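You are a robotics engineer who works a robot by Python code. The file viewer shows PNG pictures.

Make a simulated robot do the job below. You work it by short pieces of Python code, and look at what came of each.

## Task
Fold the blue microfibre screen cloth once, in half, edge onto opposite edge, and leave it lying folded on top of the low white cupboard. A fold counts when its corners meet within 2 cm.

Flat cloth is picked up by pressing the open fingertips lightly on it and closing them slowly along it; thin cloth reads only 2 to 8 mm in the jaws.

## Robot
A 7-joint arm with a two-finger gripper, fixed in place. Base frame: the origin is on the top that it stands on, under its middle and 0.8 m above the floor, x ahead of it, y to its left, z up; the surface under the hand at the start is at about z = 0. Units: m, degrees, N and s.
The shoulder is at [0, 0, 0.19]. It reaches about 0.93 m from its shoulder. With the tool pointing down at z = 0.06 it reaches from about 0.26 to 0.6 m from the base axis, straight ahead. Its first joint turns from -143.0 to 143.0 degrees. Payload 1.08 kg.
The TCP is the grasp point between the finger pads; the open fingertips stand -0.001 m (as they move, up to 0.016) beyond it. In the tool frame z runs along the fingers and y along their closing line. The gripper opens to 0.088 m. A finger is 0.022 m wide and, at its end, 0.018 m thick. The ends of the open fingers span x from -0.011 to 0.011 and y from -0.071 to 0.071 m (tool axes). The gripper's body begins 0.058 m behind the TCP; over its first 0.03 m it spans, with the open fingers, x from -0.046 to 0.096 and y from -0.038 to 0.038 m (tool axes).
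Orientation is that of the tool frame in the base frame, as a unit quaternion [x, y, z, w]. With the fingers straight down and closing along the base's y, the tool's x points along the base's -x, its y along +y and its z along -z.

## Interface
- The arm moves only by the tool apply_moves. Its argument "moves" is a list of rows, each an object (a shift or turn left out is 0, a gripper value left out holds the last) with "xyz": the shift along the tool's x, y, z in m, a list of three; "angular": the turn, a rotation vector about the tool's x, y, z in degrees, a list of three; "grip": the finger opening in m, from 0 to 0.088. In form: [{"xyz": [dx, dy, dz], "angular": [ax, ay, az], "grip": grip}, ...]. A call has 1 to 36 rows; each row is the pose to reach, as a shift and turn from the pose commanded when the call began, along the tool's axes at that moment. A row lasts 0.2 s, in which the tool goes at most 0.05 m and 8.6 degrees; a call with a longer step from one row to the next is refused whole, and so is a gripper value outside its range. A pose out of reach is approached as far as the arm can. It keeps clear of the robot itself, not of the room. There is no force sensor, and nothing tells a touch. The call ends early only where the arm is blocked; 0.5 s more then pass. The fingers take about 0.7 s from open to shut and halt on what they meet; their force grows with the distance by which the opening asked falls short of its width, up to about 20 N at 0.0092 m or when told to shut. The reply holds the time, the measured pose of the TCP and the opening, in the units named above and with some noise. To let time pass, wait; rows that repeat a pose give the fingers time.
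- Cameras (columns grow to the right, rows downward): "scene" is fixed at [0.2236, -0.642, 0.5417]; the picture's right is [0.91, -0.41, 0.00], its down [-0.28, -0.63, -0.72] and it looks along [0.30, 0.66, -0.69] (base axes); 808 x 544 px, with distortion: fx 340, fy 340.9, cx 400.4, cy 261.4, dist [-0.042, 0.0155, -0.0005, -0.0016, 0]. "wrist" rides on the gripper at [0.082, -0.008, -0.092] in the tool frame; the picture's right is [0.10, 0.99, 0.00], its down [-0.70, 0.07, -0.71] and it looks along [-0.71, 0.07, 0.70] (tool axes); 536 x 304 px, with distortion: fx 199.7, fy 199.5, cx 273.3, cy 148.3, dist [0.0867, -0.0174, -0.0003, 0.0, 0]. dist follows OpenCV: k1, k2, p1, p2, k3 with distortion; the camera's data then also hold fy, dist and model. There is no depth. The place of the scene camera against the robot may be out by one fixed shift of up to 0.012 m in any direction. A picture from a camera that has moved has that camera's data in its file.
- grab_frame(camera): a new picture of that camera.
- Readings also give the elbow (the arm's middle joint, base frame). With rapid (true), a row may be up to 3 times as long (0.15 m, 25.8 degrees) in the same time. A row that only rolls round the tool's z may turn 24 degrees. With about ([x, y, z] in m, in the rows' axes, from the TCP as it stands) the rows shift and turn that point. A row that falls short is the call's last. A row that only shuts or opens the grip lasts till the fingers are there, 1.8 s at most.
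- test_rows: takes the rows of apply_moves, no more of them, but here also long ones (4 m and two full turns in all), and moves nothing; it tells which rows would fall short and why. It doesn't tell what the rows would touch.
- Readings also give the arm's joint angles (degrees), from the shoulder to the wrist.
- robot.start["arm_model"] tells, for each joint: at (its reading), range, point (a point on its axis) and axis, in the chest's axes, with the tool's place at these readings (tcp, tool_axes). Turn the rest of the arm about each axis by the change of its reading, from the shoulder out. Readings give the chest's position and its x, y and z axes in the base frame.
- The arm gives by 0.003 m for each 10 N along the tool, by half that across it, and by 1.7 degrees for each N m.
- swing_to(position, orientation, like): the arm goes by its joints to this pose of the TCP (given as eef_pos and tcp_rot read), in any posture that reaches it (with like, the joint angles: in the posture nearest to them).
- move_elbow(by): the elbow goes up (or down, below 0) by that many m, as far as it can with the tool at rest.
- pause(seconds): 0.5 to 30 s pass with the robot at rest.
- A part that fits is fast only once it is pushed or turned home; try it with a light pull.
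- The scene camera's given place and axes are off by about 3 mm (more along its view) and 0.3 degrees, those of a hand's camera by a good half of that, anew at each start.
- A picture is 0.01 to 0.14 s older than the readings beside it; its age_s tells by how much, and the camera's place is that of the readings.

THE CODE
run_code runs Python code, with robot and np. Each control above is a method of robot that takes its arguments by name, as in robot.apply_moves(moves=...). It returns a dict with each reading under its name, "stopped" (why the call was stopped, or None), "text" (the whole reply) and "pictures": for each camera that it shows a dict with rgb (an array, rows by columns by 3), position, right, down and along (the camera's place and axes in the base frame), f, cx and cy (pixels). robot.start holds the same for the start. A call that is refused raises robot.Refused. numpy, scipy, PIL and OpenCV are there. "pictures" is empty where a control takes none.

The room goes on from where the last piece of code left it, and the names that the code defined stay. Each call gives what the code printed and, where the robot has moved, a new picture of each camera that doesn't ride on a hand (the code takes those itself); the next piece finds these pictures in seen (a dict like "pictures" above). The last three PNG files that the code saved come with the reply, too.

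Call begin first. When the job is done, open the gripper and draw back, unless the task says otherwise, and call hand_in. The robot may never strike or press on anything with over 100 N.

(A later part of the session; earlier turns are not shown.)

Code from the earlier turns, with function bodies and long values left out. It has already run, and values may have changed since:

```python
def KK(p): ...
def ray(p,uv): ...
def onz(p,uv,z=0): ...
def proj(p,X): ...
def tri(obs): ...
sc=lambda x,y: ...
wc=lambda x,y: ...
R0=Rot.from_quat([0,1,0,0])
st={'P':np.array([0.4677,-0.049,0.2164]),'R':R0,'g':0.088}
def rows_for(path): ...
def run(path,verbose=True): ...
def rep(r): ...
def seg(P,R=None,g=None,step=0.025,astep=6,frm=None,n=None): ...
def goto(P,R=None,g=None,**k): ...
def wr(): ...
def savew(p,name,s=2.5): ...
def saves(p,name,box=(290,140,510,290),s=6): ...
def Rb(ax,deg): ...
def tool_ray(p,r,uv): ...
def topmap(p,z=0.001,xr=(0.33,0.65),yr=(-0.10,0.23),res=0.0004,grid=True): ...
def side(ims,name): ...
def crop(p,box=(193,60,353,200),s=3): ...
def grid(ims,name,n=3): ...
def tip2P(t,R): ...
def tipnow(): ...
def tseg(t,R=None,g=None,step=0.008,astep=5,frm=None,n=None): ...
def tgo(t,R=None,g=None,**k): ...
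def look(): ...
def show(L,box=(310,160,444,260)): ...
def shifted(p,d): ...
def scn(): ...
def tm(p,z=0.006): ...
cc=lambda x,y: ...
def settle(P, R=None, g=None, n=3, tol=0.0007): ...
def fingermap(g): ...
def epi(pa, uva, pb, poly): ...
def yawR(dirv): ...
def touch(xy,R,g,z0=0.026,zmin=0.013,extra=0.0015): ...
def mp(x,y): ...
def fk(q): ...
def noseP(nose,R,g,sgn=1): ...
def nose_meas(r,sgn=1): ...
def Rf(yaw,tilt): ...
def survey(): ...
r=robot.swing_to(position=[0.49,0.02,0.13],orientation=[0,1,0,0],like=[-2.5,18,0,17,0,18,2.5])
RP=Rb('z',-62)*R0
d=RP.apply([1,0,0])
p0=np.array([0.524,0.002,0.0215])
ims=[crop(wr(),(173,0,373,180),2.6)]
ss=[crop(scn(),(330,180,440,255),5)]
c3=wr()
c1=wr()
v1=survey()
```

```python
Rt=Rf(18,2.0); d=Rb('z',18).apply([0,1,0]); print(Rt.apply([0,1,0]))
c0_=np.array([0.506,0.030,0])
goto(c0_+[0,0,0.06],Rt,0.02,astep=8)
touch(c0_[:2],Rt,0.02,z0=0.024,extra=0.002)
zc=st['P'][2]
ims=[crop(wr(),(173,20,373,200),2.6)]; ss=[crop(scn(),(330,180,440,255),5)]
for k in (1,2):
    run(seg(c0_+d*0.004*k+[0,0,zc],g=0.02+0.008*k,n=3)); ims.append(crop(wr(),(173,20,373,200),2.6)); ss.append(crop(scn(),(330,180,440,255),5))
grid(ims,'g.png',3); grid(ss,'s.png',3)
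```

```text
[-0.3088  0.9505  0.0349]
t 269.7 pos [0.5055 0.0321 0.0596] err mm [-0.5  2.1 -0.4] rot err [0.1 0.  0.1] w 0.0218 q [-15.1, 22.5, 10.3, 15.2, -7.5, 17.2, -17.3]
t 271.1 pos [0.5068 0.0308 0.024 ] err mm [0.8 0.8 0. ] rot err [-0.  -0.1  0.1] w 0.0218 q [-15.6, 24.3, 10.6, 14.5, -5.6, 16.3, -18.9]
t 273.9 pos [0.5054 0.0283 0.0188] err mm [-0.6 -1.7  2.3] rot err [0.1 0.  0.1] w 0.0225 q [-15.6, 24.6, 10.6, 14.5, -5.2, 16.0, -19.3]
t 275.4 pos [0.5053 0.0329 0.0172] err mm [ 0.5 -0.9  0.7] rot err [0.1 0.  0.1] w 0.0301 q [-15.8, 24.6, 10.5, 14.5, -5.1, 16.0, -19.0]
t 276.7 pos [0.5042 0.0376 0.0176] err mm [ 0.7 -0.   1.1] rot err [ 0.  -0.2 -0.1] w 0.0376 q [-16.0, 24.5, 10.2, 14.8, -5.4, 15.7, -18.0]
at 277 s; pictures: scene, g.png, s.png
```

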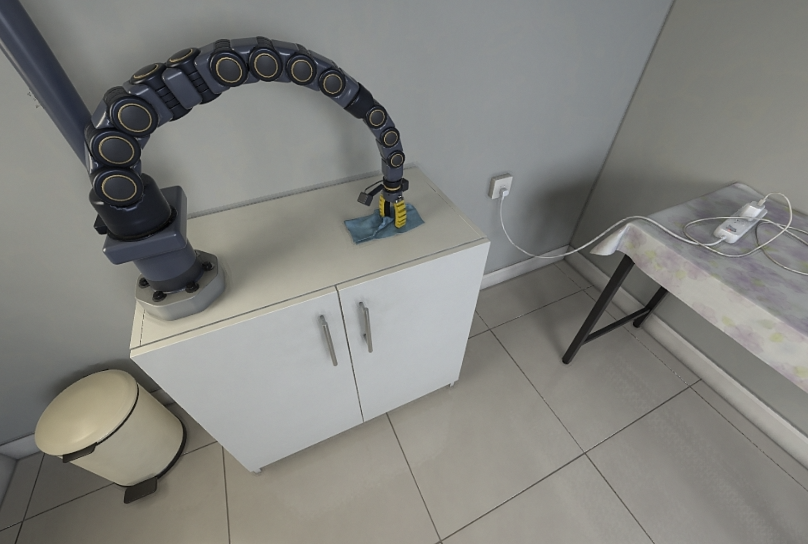

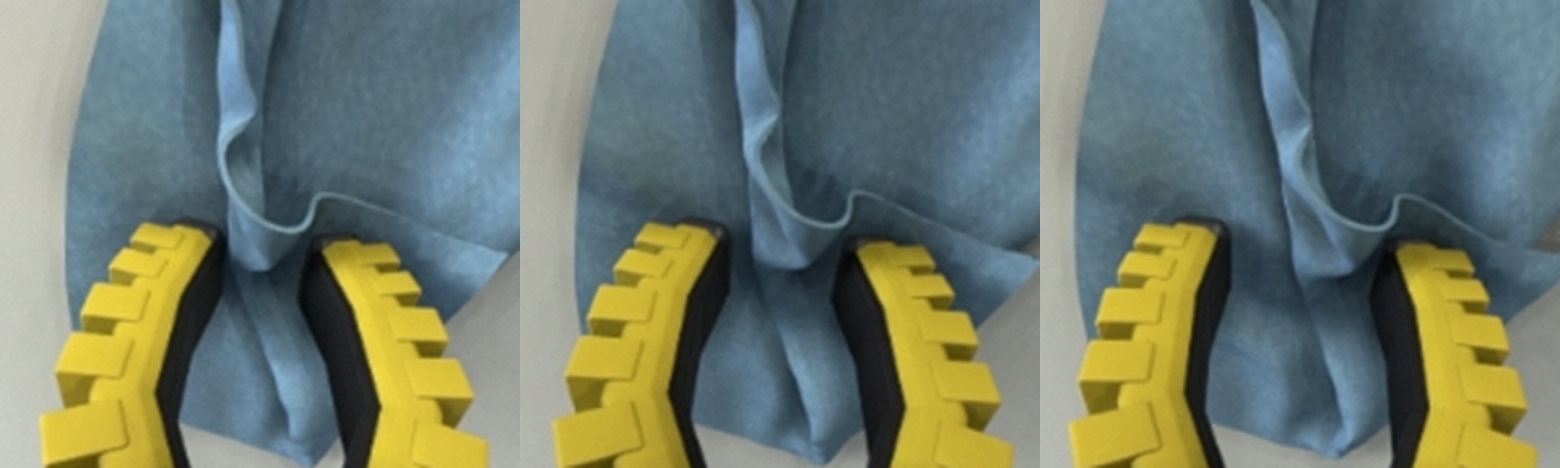

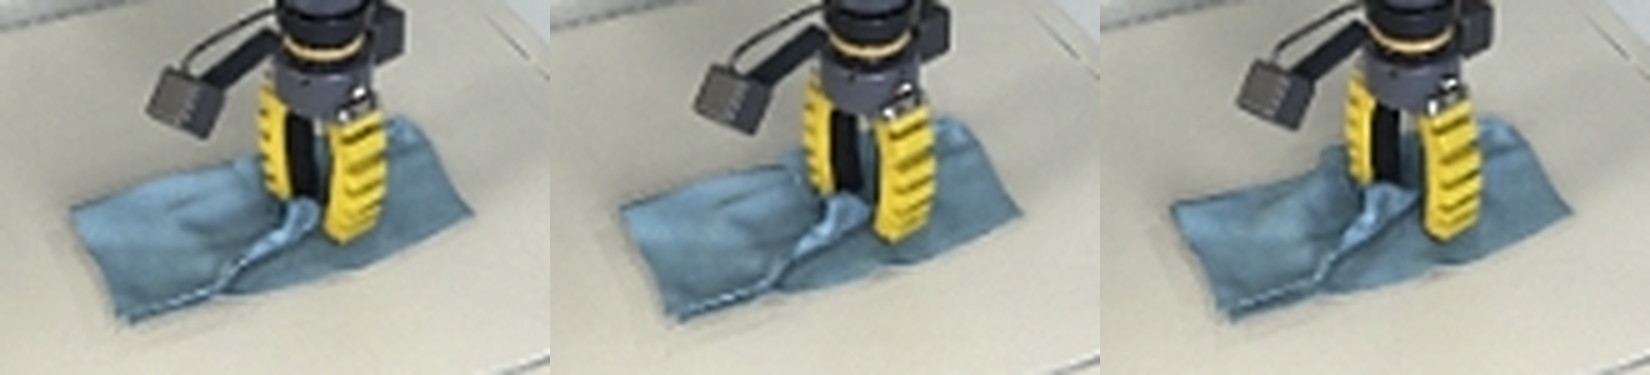

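```python
a=wr()
goto(st['P']+[0,0,0.045],step=0.006)
goto([0.475,0.09,0.06],R0,0.088,astep=8); robot.pause(seconds=0.5); c1=wr()
goto([0.48,0.09,0.06],Rb('z',-70)*R0,0.088,astep=8); robot.pause(seconds=0.5); c3=wr()
v1=survey()
crop(c1,(113,0,433,220),4).save('w0.png');crop(c3,(113,0,433,220),4).save('w1.png')
side([tm(v1,0.006),tm(c3,0.006)],'m.png')
```

```text
t 278.7 pos [0.5036 0.0384 0.0622] err mm [0.1 0.8 0.7] rot err [ 0.  -0.2 -0.1] w 0.0372 q [-14.9, 22.2, 9.6, 15.5, -7.5, 17.0, -16.2]
t 279.8 pos [0.4756 0.0895 0.0639] err mm [ 0.6 -0.5  3.9] rot err [-0.1 -0.2 -0.2] w 0.0879 q [-16.8, 20.8, 5.5, 18.3, -7.6, 14.6, 12.5]
t 282.4 pos [0.4803 0.0894 0.059 ] err mm [ 0.3 -0.6 -1. ] rot err [-0.  -0.  -0.2] w 0.0879 q [-12.0, 21.3, 1.2, 17.9, -1.4, 14.8, 81.1]
t 283.4 pos [0.479  0.0894 0.0698] err mm [-1.  -0.6 -0.2] rot err [ 0.1 -0.2 -0. ] w 0.0879 q [-11.9, 20.6, 1.2, 18.2, -1.5, 15.0, 80.8]
t 285.8 pos [0.4584 0.0299 0.1058] err mm [-1.6 -0.1  0.8] rot err [ 0.1  0.1 -0. ] w 0.0879 q [-8.8, 23.3, 4.3, 11.2, -2.3, 29.1, 1.9]
at 286 s; pictures: scene, w0.png, w1.png, m.png
```

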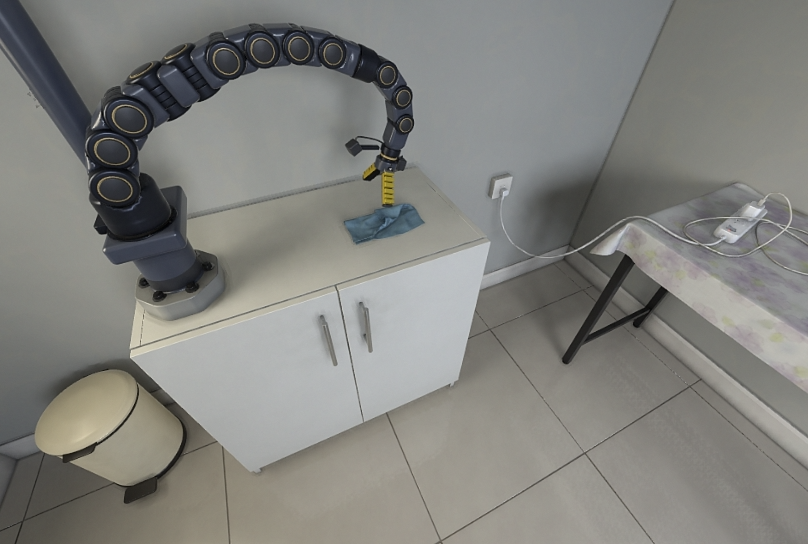

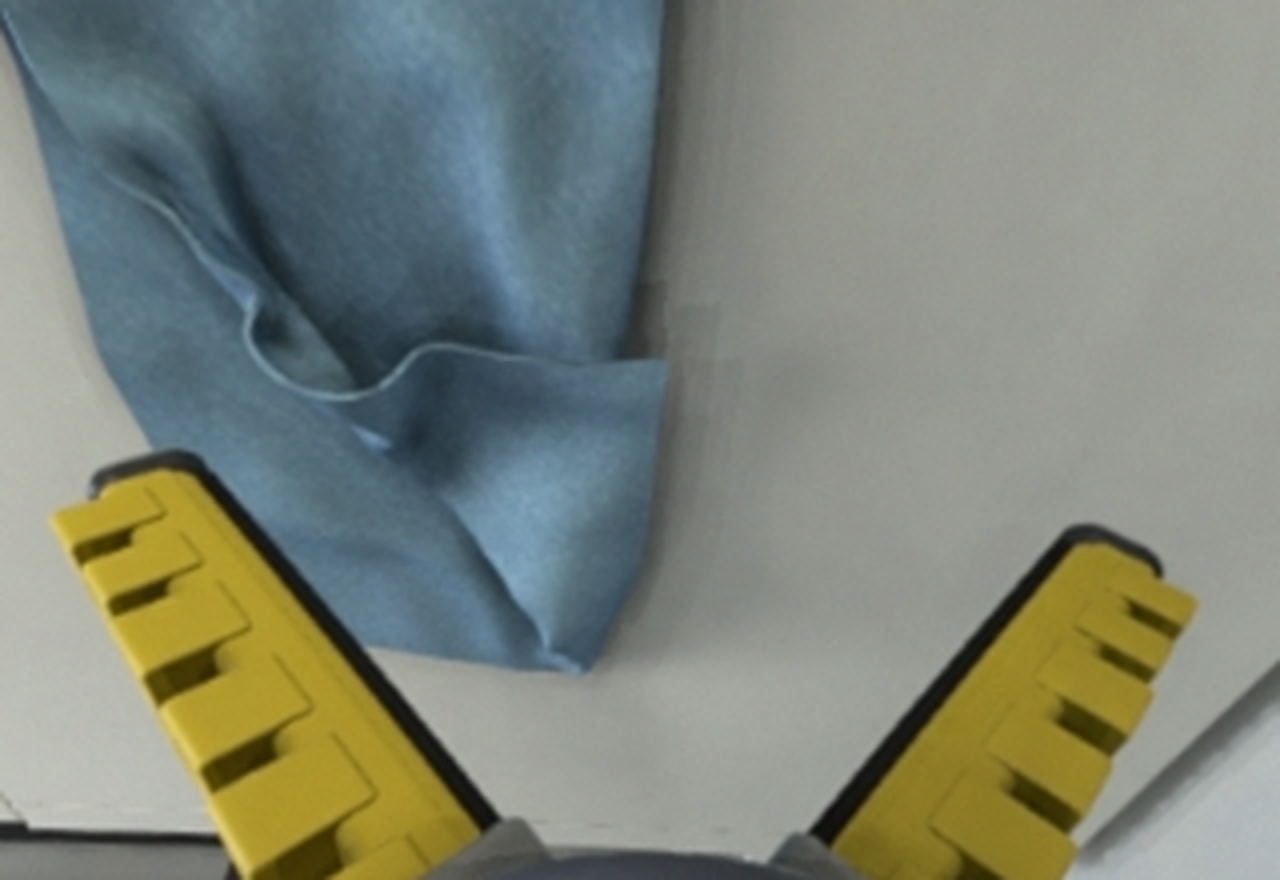

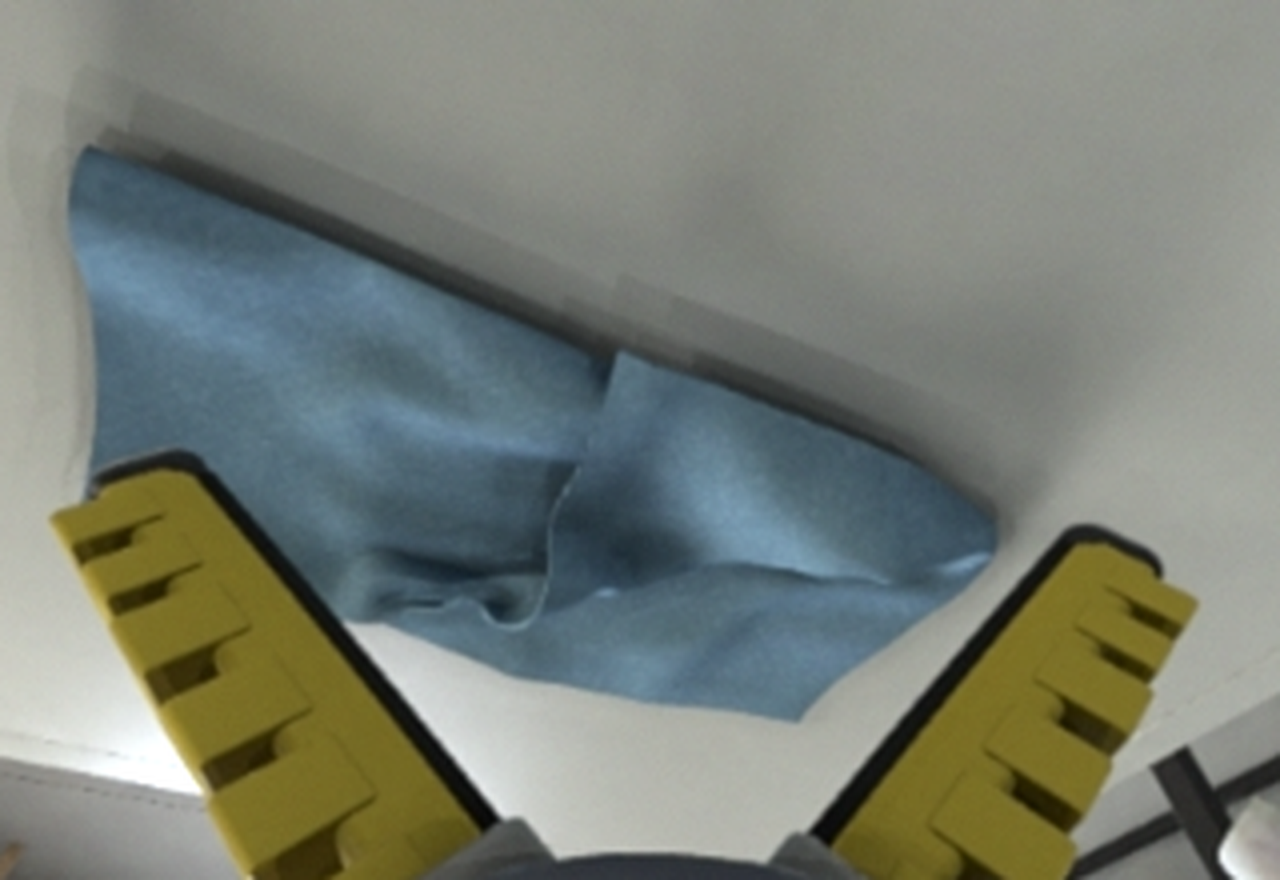

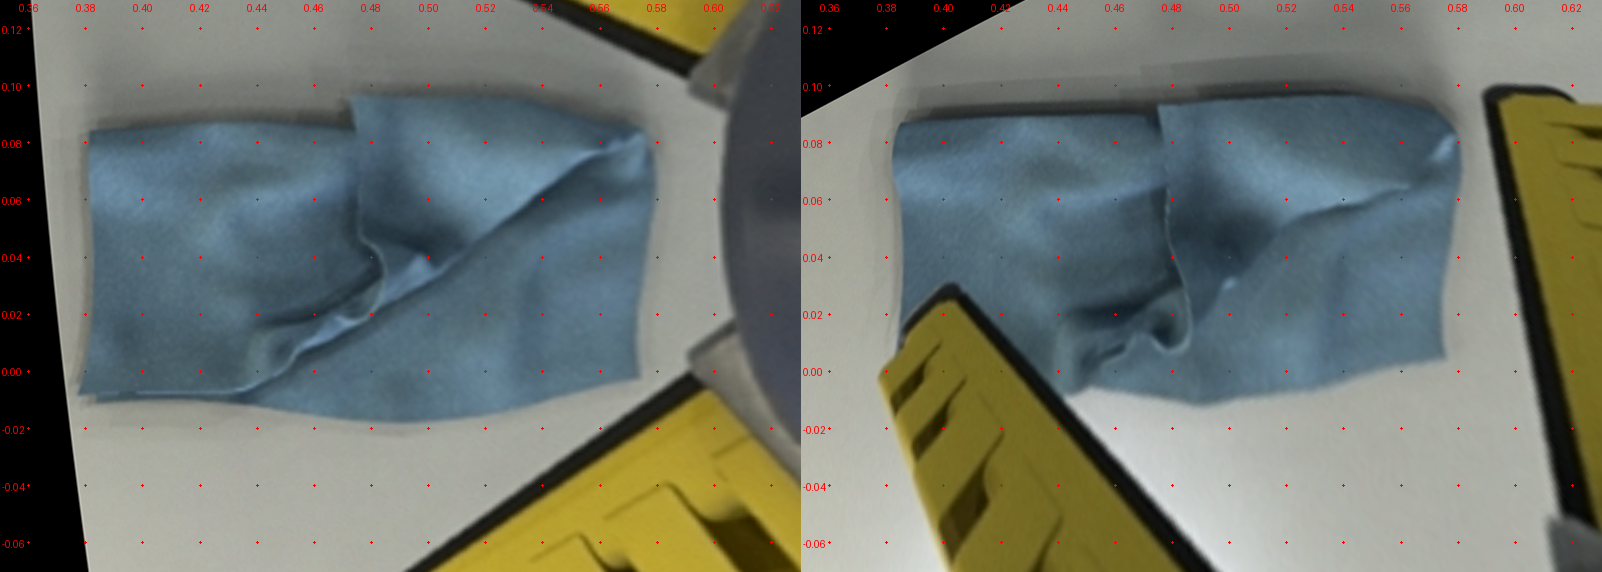

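```python
print("B'",tri([(c1,cc(668,360)),(c3,cc(620,349)),(v1,proj(v1,mp(351,97))[0])]))
print('C',onz(v1,proj(v1,mp(641,378))[0],0.0005),onz(c3,cc(802,721),0.0005))
print('roll',onz(c1,cc(617,357),0.005),onz(c1,cc(640,270),0.005))
polyB=[cc(*a) for a in ((620,349),(660,362),(750,392),(850,428),(910,457))]
for a in ((664,400),(659,460),(652,520)): print('side',epi(c1,cc(*a),c3,polyB))
polyB=[cc(*a) for a in ((620,349),(605,400),(580,465),(555,515),(548,560))]
for a in ((630,360),(580,364),(520,357),(470,347)): print('hem',epi(c1,cc(*a),c3,polyB))
```

```text
B' (array([0.4732, 0.0953, 0.0094]), [array([-0.3, -0.8]), array([-0.9, -0.4]), array([0.2, 1.2])])
C [ 0.5783 -0.0029  0.0005] [0.5809 0.0002 0.0005]
roll [0.4767 0.0857 0.005 ] [0.459  0.0886 0.005 ]
side (np.float64(0.03413195687250311), array([0.4832, 0.096 , 0.0086]))
side (np.float64(0.02022345770658931), array([0.4991, 0.0969, 0.0072]))
side (np.float64(0.015009279124268946), array([0.5179, 0.0974, 0.0054]))
hem (np.float64(0.021830289310508615), array([0.4753, 0.0883, 0.0082]))
hem (np.float64(0.02288415884161566), array([0.4763, 0.0785, 0.0098]))
hem (np.float64(0.036228963408479066), array([0.4779, 0.0666, 0.0066]))
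hem (np.float64(0.03096625779204742), array([0.479 , 0.0562, 0.0028]))
at 286 s; pictures: none, as the robot has not moved
```

```python
Bp=np.array([0.4745,0.0958,0]); u=Rb('z',25).apply([0,1,0])
RS=Rf(25,-15); gS=0.032
r=goto(noseP(Bp+u*0.012+[0,0,0.04],RS,gS+0.002),RS,gS,astep=8)
offs=np.array([0,0.0003,0.0003])
ims=[]
for s_,z in ((0.010,0.0075),(0.003,0.0065),(-0.002,0.0065)):
    r=goto(noseP(Bp+u*s_+[0,0,z],RS,gS+0.002)-offs,step=0.004); print(nose_meas(r)); ims.append(crop(wr(),(203,70,343,185),3.8))
grid(ims,'g.png',3)
```

```text
t 287.7 pos [0.4754 0.0942 0.0544] err mm [ 0.2 -0.1 -0.1] rot err [-0.1  0.2  0.2] w 0.0341 q [-9.5, 21.1, -8.2, 19.0, -11.8, 13.5, 8.1]
t 289.9 pos [0.4768 0.0913 0.0219] err mm [ 0.7 -0.8  0.2] rot err [0.  0.2 0.1] w 0.0341 q [-7.8, 22.8, -9.3, 18.3, -13.3, 12.7, 10.6]
[0.4709 0.1038 0.0074]
t 290.6 pos [0.4795 0.0861 0.022 ] err mm [0.5 0.3 1.3] rot err [0.1 0.2 0.1] w 0.0344 q [-7.3, 22.9, -9.0, 18.3, -13.6, 12.7, 9.7]
[0.4735 0.0987 0.0075]
t 291.5 pos [0.4816 0.0818 0.0214] err mm [0.5 0.5 0.7] rot err [0.3 0.2 0. ] w 0.0344 q [-7.0, 22.9, -8.7, 18.2, -13.7, 12.7, 9.1]
[0.4757 0.0945 0.0069]
at 291 s; pictures: scene, g.png
```

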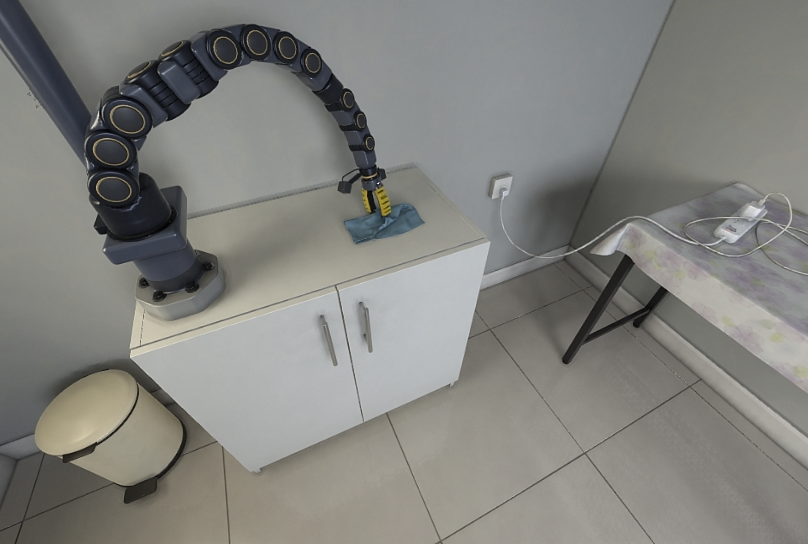

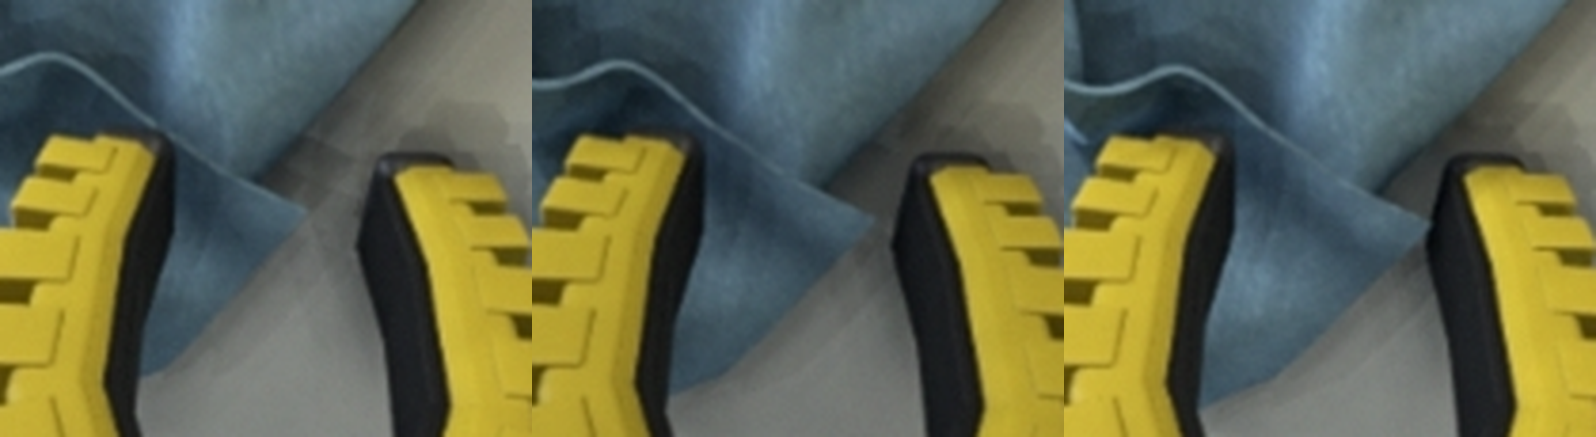

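```python
ims=[]
for g,s_,z in ((0.026,-0.0045,0.0072),(0.019,-0.0065,0.0105),(0.012,-0.008,0.014)):
    r=run(seg(noseP(Bp+u*s_+[0,0,z],RS,g+0.002)-offs,RS,g=g,n=3)); print(nose_meas(r)); ims.append(crop(wr(),(203,70,343,185),3.8))
grid(ims,'g.png',3)
```

```text
t 292.7 pos [0.4808 0.0828 0.0206] err mm [-0.2  1.2 -0.1] rot err [-0.1  0.   0.3] w 0.0278 q [-6.8, 23.0, -9.0, 18.2, -14.1, 12.6, 9.6]
[0.4762 0.0925 0.0068]
t 293.8 pos [0.4821 0.083  0.0227] err mm [ 1.7  0.1 -0.4] rot err [-0.1  0.   0.3] w 0.0206 q [-7.0, 22.8, -9.0, 18.3, -13.9, 12.6, 9.7]
[0.479  0.0895 0.0099]
t 294.9 pos [0.4802 0.0861 0.0254] err mm [ 0.6  1.5 -0.3] rot err [-0.1  0.   0.3] w 0.0132 q [-7.3, 22.7, -9.0, 18.4, -13.6, 12.7, 9.6]
[0.4786 0.0894 0.0135]
at 295 s; pictures: scene, g.png
```

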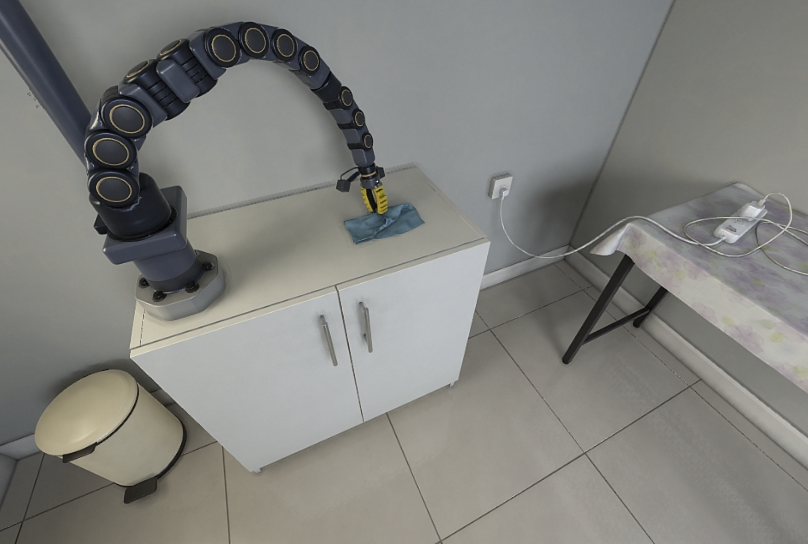

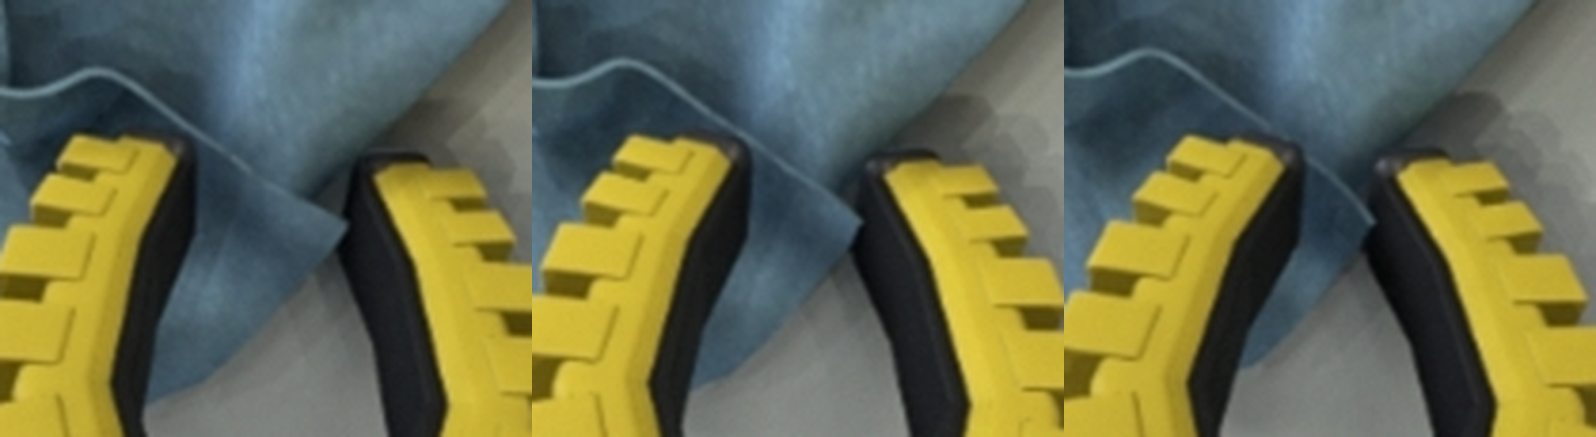

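```python
ims=[]
RS=Rf(25,-22)
for g,s_,z in ((0.009,-0.011,0.0175),(0.005,-0.014,0.018)):
    r=run(seg(noseP(Bp+u*s_+[0,0,z],RS,g+0.002)-offs,RS,g=g,n=3)); print(nose_meas(r)); ims.append(crop(wr(),(213,80,333,185),5))
grid(ims,'g.png',2)
```

```text
t 295.9 pos [0.4798 0.0844 0.0295] err mm [ 0.2 -0.1  0.5] rot err [0.1 0.1 0.1] w 0.0109 q [-4.6, 22.8, -14.2, 18.0, -18.0, 13.7, 20.1]
[0.4793 0.0854 0.0177]
t 296.7 pos [0.4802 0.0824 0.0291] err mm [ 0.1 -1.   0.4] rot err [0.1 0.1 0.1] w 0.0075 q [-4.5, 22.8, -14.1, 18.1, -18.1, 13.6, 20.0]
[0.4804 0.082  0.018 ]
at 297 s; pictures: scene, g.png
```

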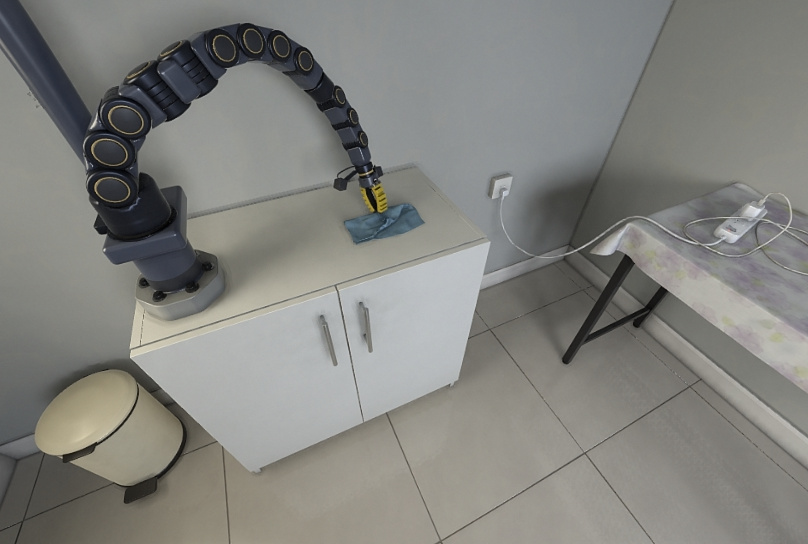

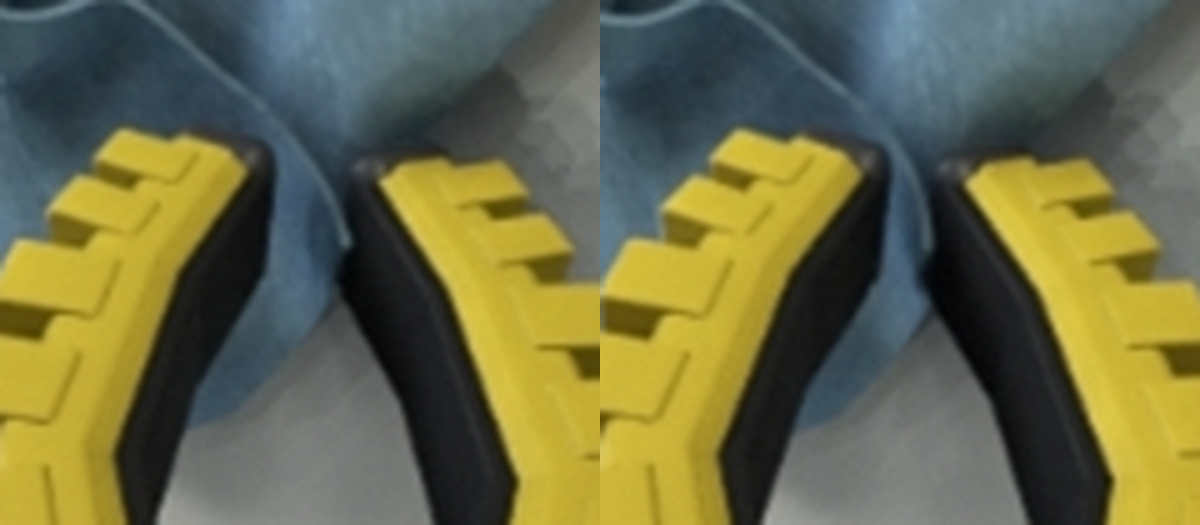

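```python
ims=[]
P=noseP(Bp+u*-0.017+[0,0,0.0155],RS,0.002)-offs
r=run(seg(P,RS,g=0.0,n=3)+[(P,RS,0.0)]); print(nose_meas(r)); ims.append(crop(wr(),(193,40,353,185),4))
r=goto(st['P']+[0.008,-0.006,0.022],step=0.005); ims.append(crop(wr(),(193,40,353,185),4))
grid(ims,'g.png',2); saves(scn(),'s.png',(320,170,454,270),8)
```

```text
t 297.9 pos [0.4794 0.0828 0.0262] err mm [-1.  -0.   0.9] rot err [0.1 0.1 0.1] w 0.0 q [-4.3, 22.9, -14.3, 18.0, -18.3, 13.6, 20.4]
[0.4811 0.0793 0.0165]
t 299.4 pos [0.488  0.0765 0.0469] err mm [-0.4 -0.3 -0.4] rot err [0.1 0.1 0.1] w 0.0 q [-4.9, 22.0, -12.9, 18.0, -17.4, 14.2, 16.8]
at 300 s; pictures: scene, g.png, s.png
```

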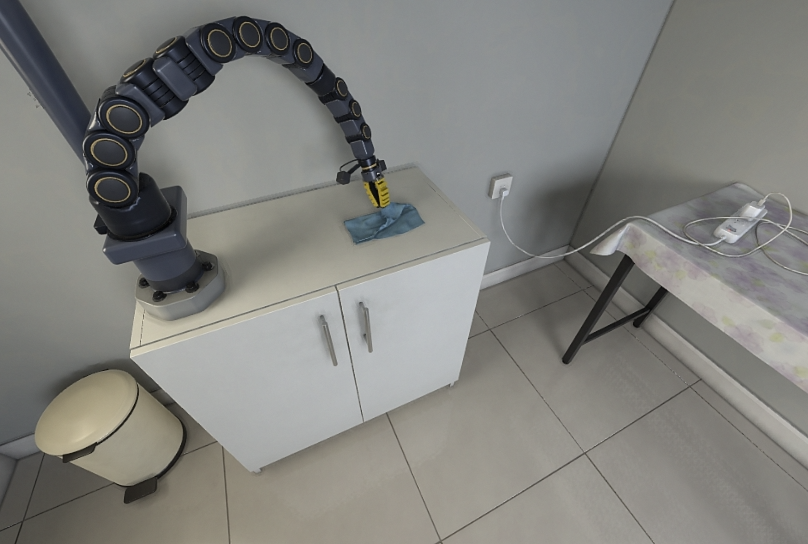

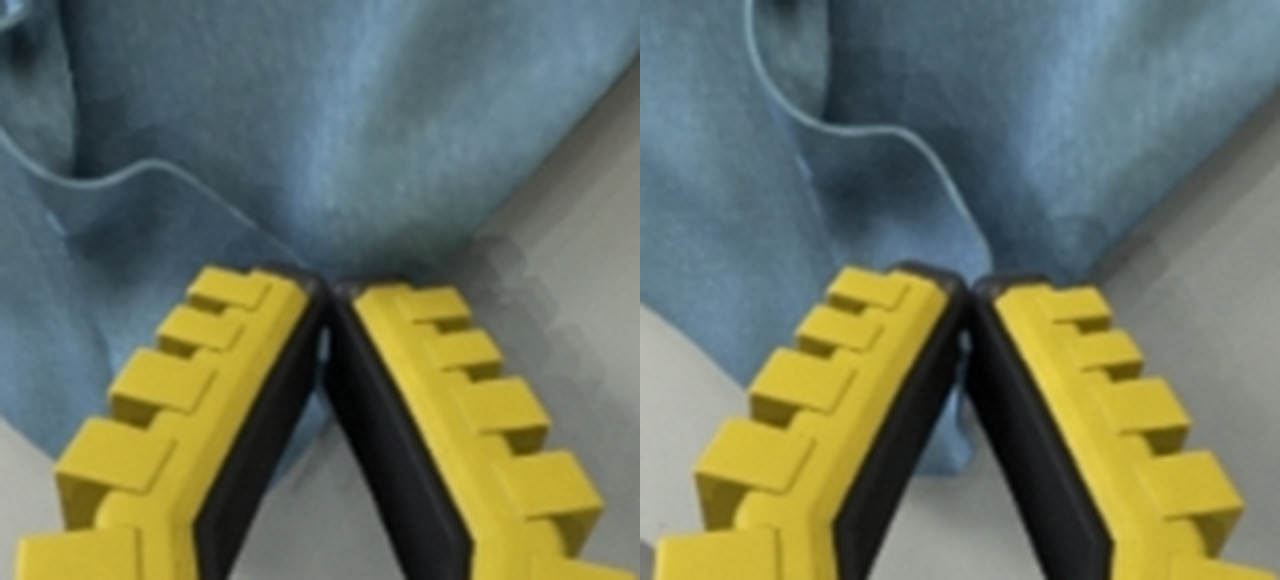

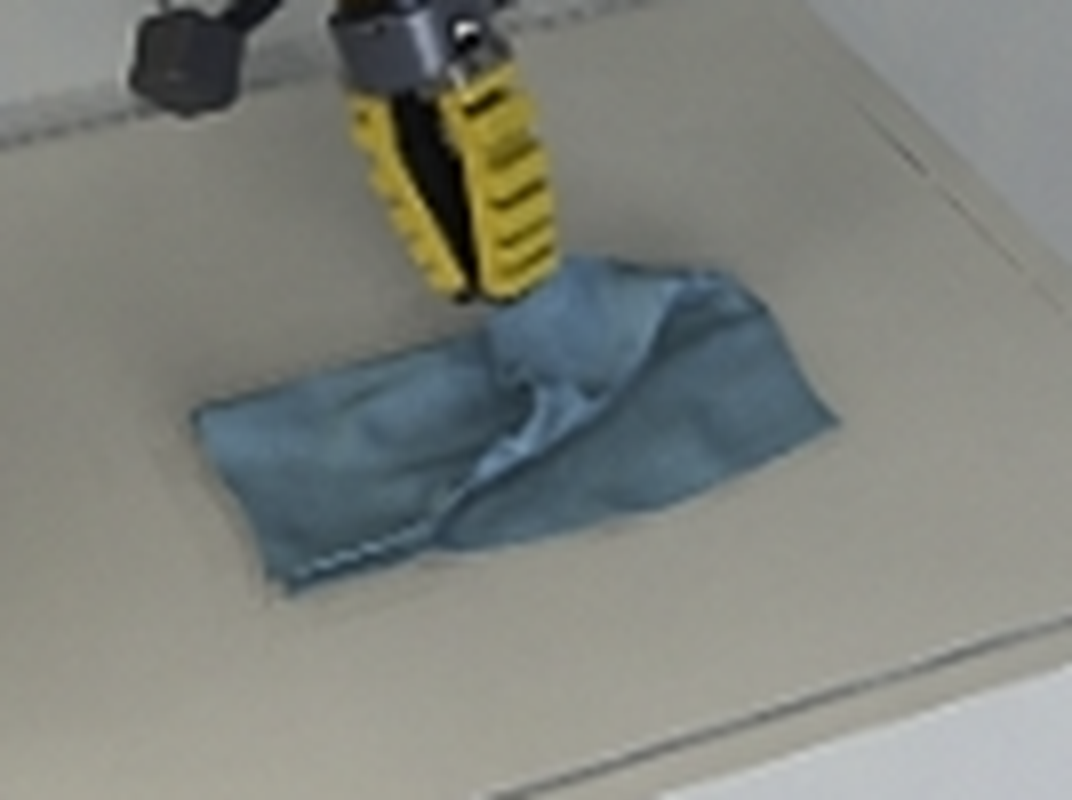

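```python
def Rg(roll,tilt): return Rb('x',tilt)*Rb('z',roll)*R0
way=[([0.507,0.058,0.055],Rf(30,-8)),([0.528,0.040,0.060],Rg(33,5)),([0.549,0.020,0.050],Rg(35,18)),([0.564,0.007,0.032],Rg(35,28))]
print(robot.test_rows(moves=rows_for([(tip2P(t,R),R,0) for t,R in way+[([0.576,-0.003,0.016],Rg(35,30))]]))['text'])
L=[]
for i,(t,R) in enumerate(way):
    tgo(t,R,step=0.006); L.append(look())
show(L,(320,170,454,270))
```

```text
every row is in reach
t 305.3 pos [0.5059 0.0576 0.0647] err mm [-0.4 -1.7 -0.7] rot err [-0.1  0.   0.2] w 0.0 q [-8.9, 21.7, -0.9, 16.9, -9.5, 15.0, -13.0]
t 307.0 pos [0.5277 0.0385 0.0707] err mm [-0.3 -0.6  0.2] rot err [-0.  -0.2  0.3] w 0.0 q [-10.3, 23.4, 6.6, 13.2, 0.7, 18.9, -35.8]
t 308.7 pos [0.5501 0.0162 0.0613] err mm [ 1.1 -0.6  1.3] rot err [-0.2 -0.2 -0. ] w 0.0 q [-12.4, 26.5, 13.3, 8.6, 13.6, 23.3, -53.9]
t 310.4 pos [0.5648 0.0035 0.0401] err mm [ 0.8  1.4 -1.2] rot err [-0.2  0.2  0. ] w 0.0 q [-8.6, 31.3, 13.6, 3.1, 28.2, 28.2, -59.0]
at 311 s; pictures: scene, s.png, g.png
```

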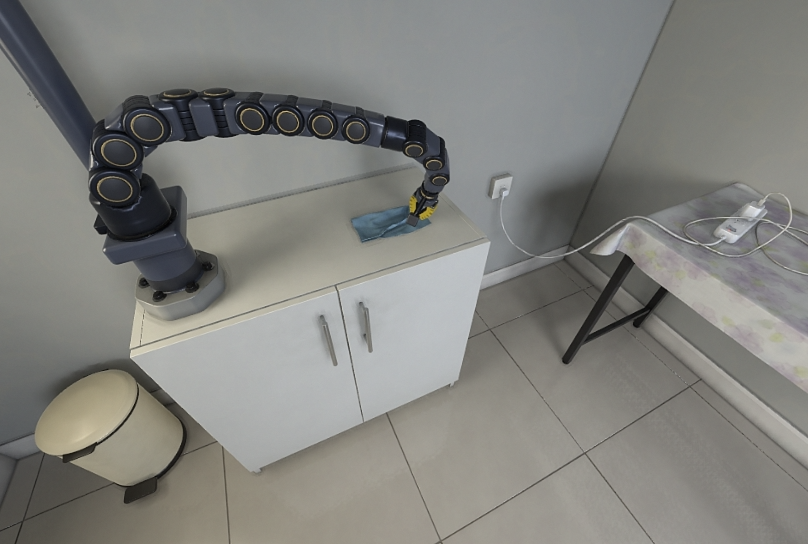

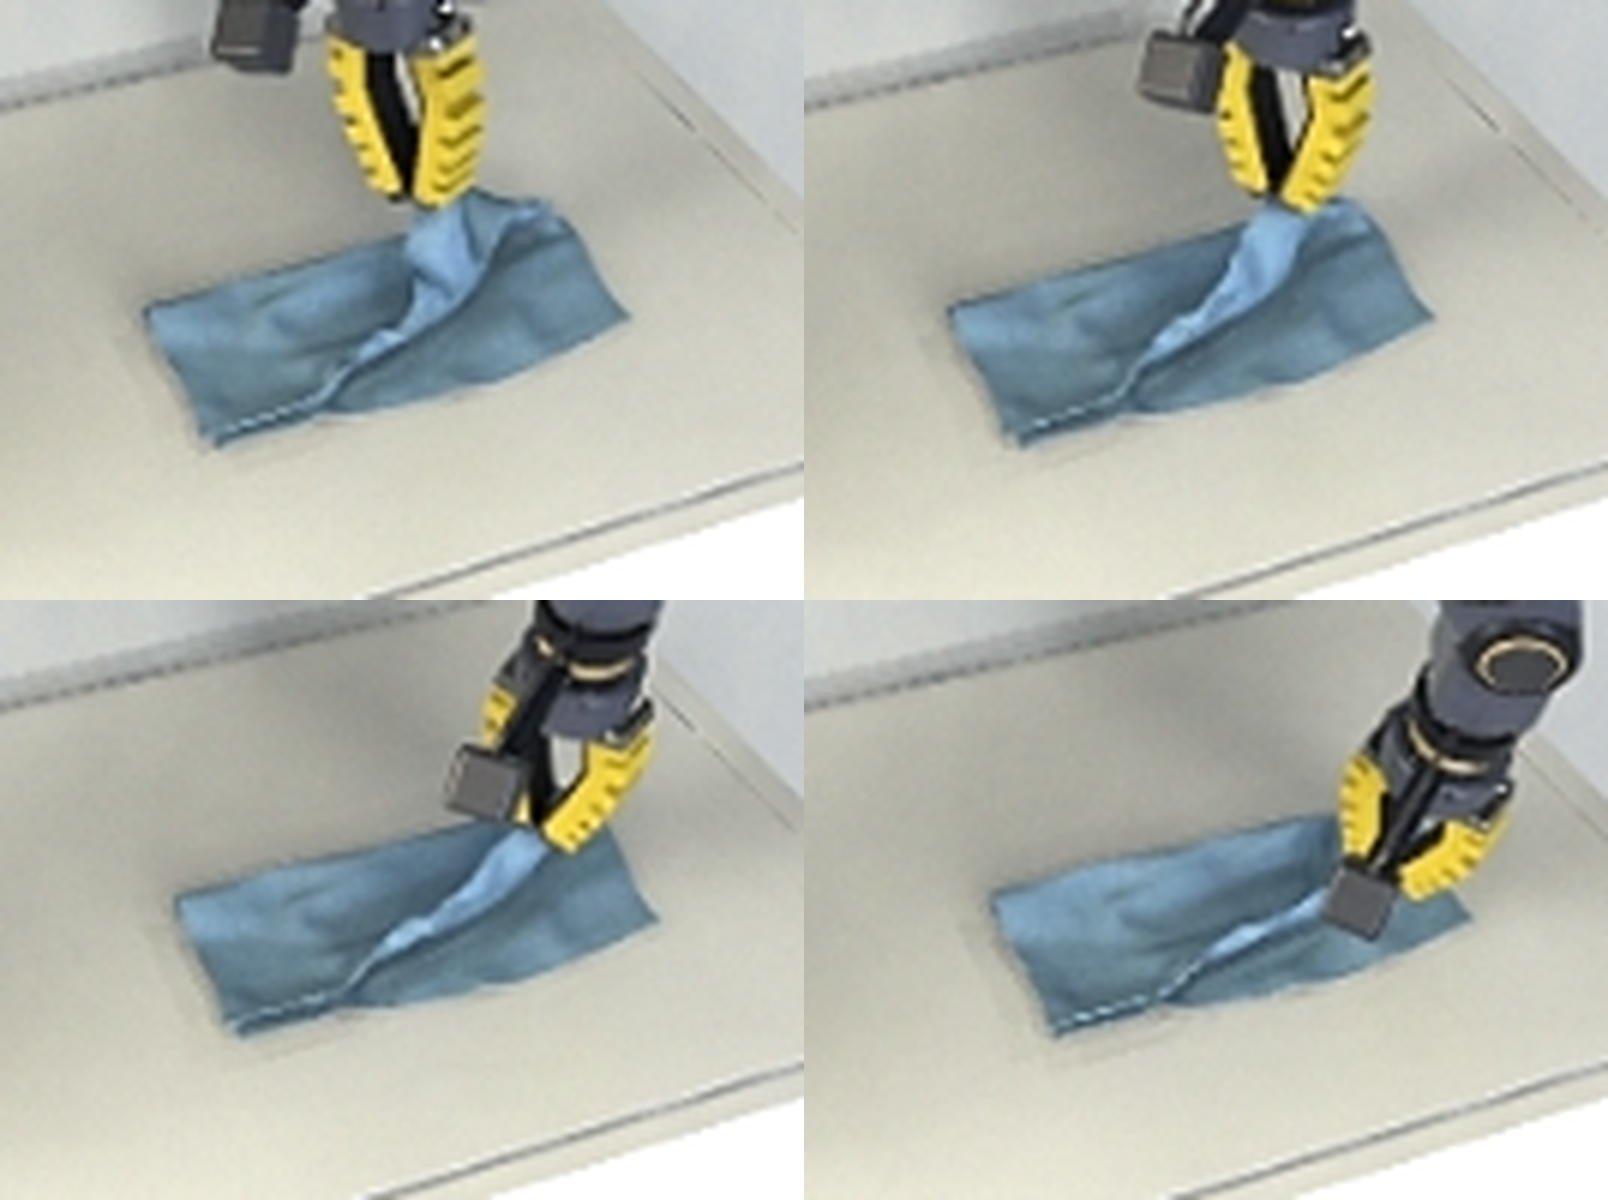

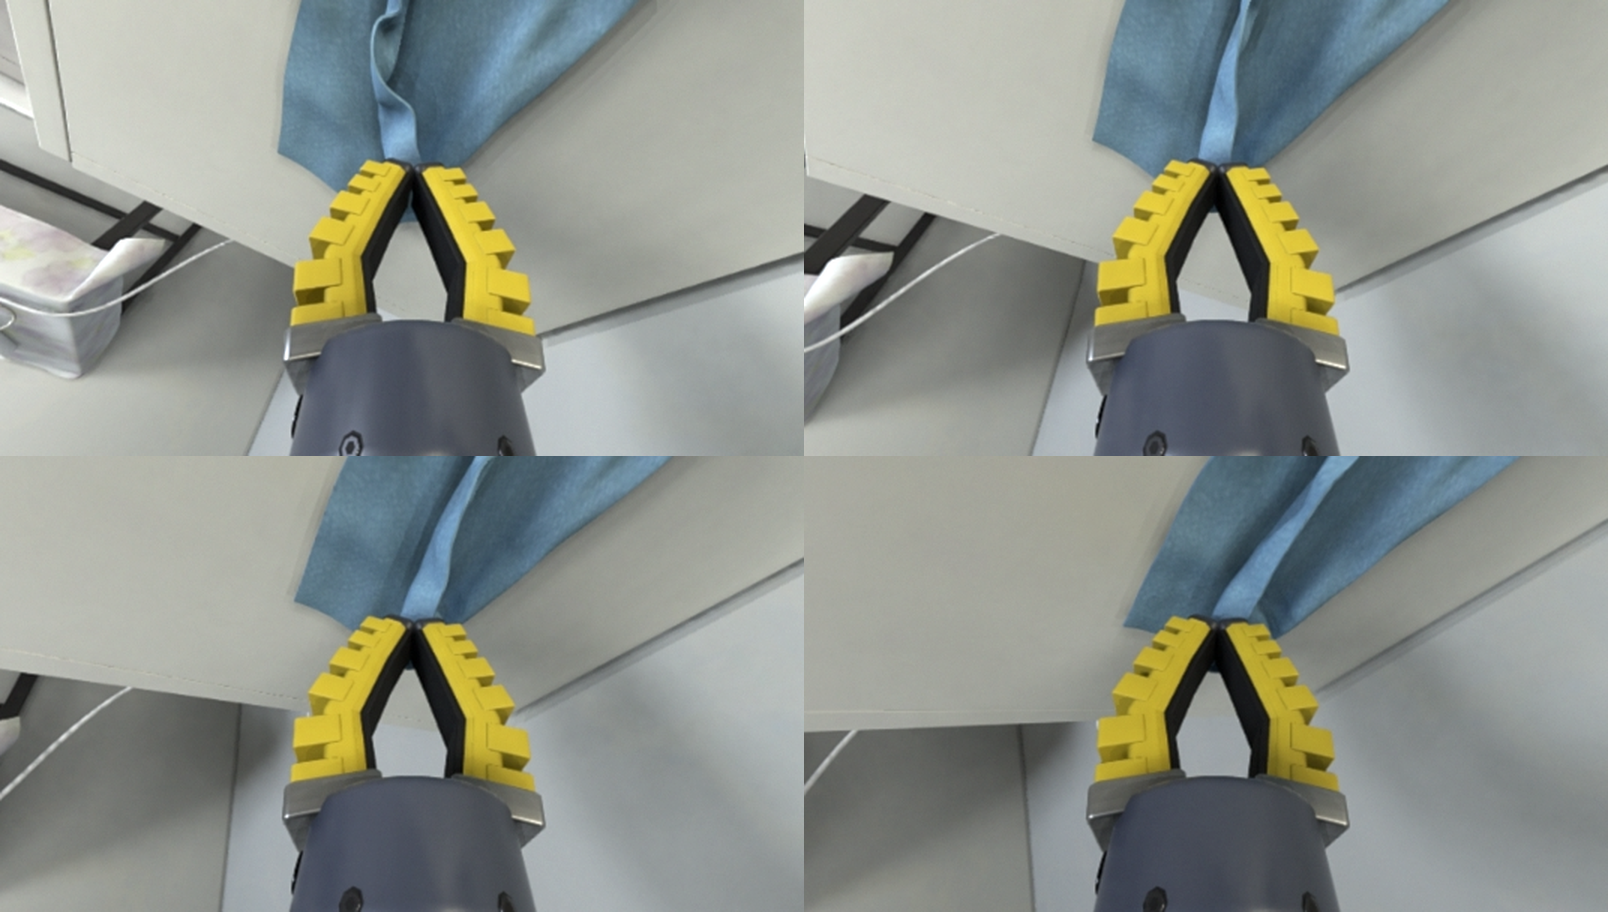

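```python
w,s=L[-1]
print('C',onz(w,(321/1.5-.5,170/1.5-.5),0.0005), onz(s,(320+(1473-804)/6-.5,170+(917-600)/6-.5),0.0005))
print('D',onz(s,(320+(1057-804)/6-.5,170+(1037-600)/6-.5),0.0005))
def tm2(p,z=0.003): return topmap(p,z,(0.36,0.64),(-0.07,0.13),0.00035)
side([tm2(s),tm2(w)],'m.png'); savew(w,'w1.png')
```

```text
C [ 0.5939 -0.0112  0.0005] [ 0.5945 -0.0079  0.0005]
D [ 0.3997 -0.0095  0.0005]
at 311 s; pictures: m.png, w1.png
```

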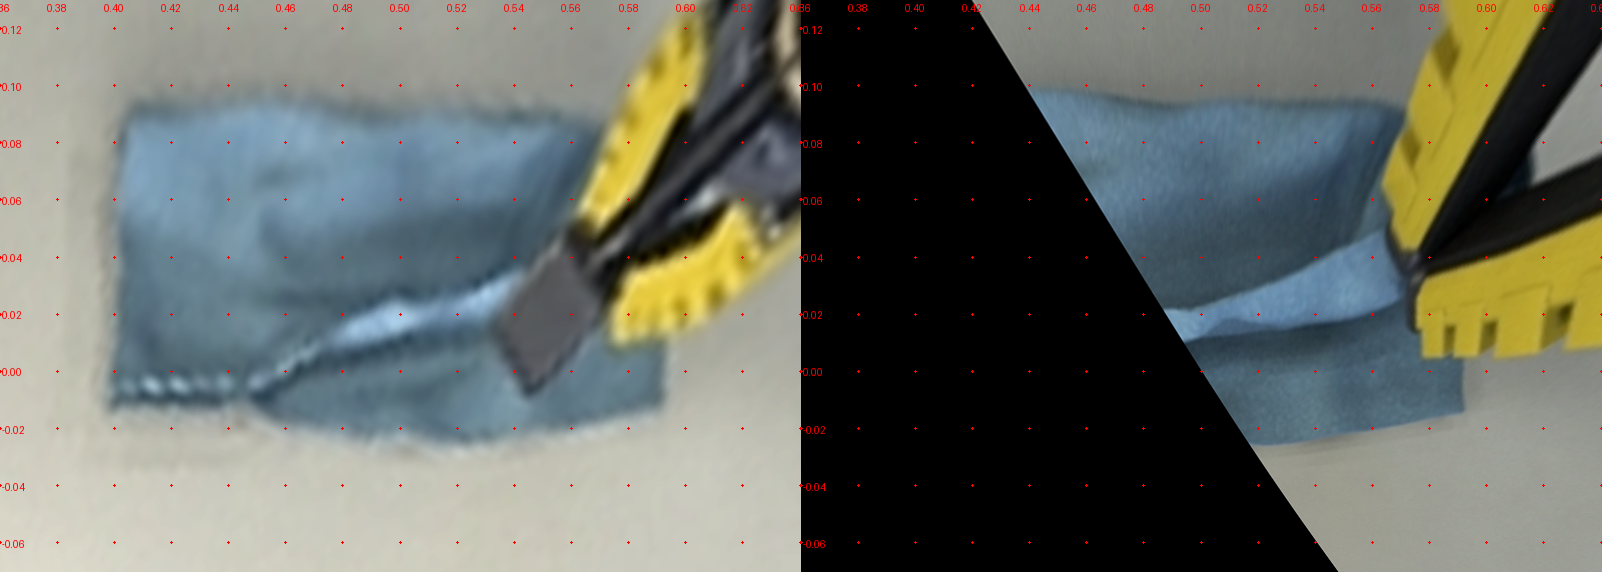

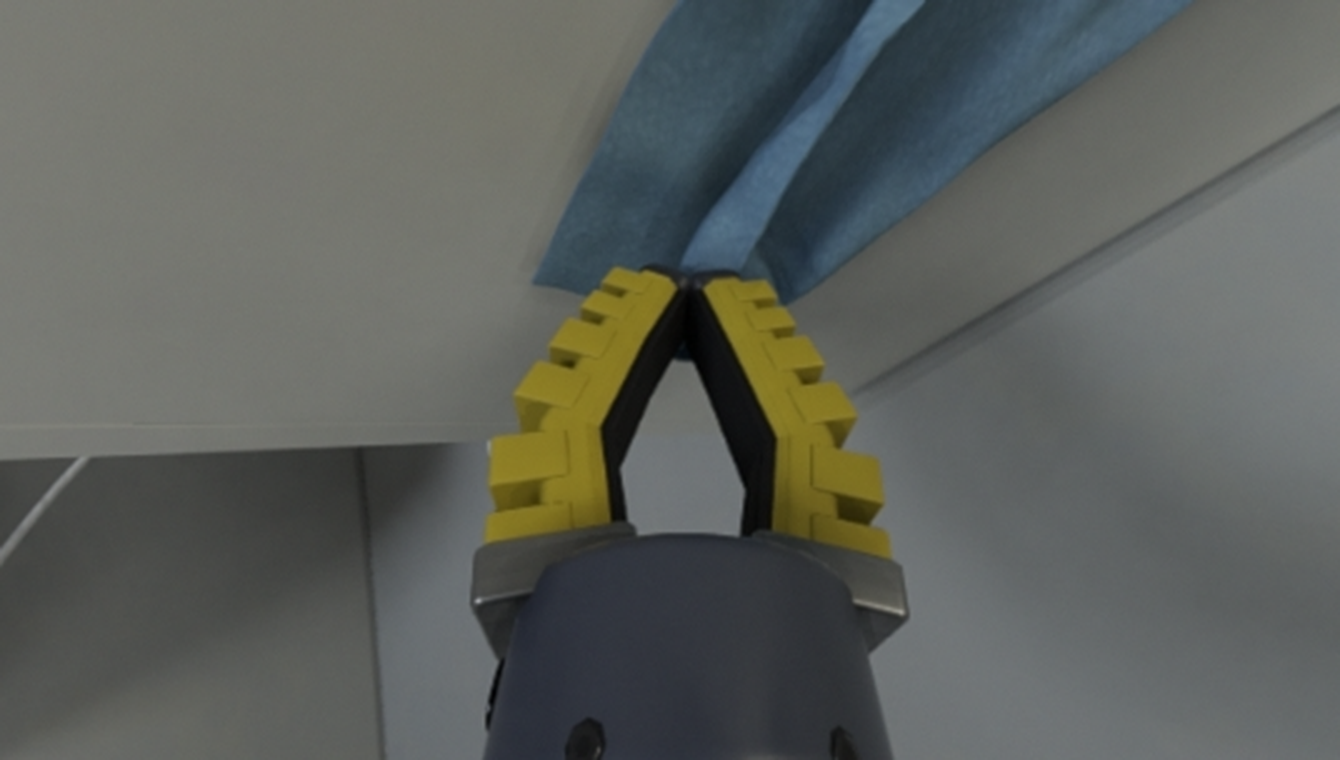

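```python
L=[]
tgo([0.567,-0.002,0.020],Rg(30,30),step=0.004); L.append(look())
tgo([0.570,-0.012,0.0155],Rg(25,30),step=0.003); L.append(look())
show(L,(320,170,454,270))
side([tm2(L[-1][1]),tm2(L[-1][0])],'m.png')
```

```text
t 315.5 pos [ 0.5668 -0.0074  0.0293] err mm [-0.2 -0.2  0.2] rot err [-0.2 -0.1  0.2] w 0.0 q [-6.7, 32.8, 13.3, 1.5, 31.6, 29.3, -54.8]
t 316.9 pos [ 0.5705 -0.0174  0.0236] err mm [ 0.5 -0.1 -1. ] rot err [ 0.1 -0.2  0. ] w 0.0 q [0.0, 33.6, 9.6, 0.5, 31.8, 29.6, -48.1]
at 317 s; pictures: scene, s.png, g.png, m.png
```

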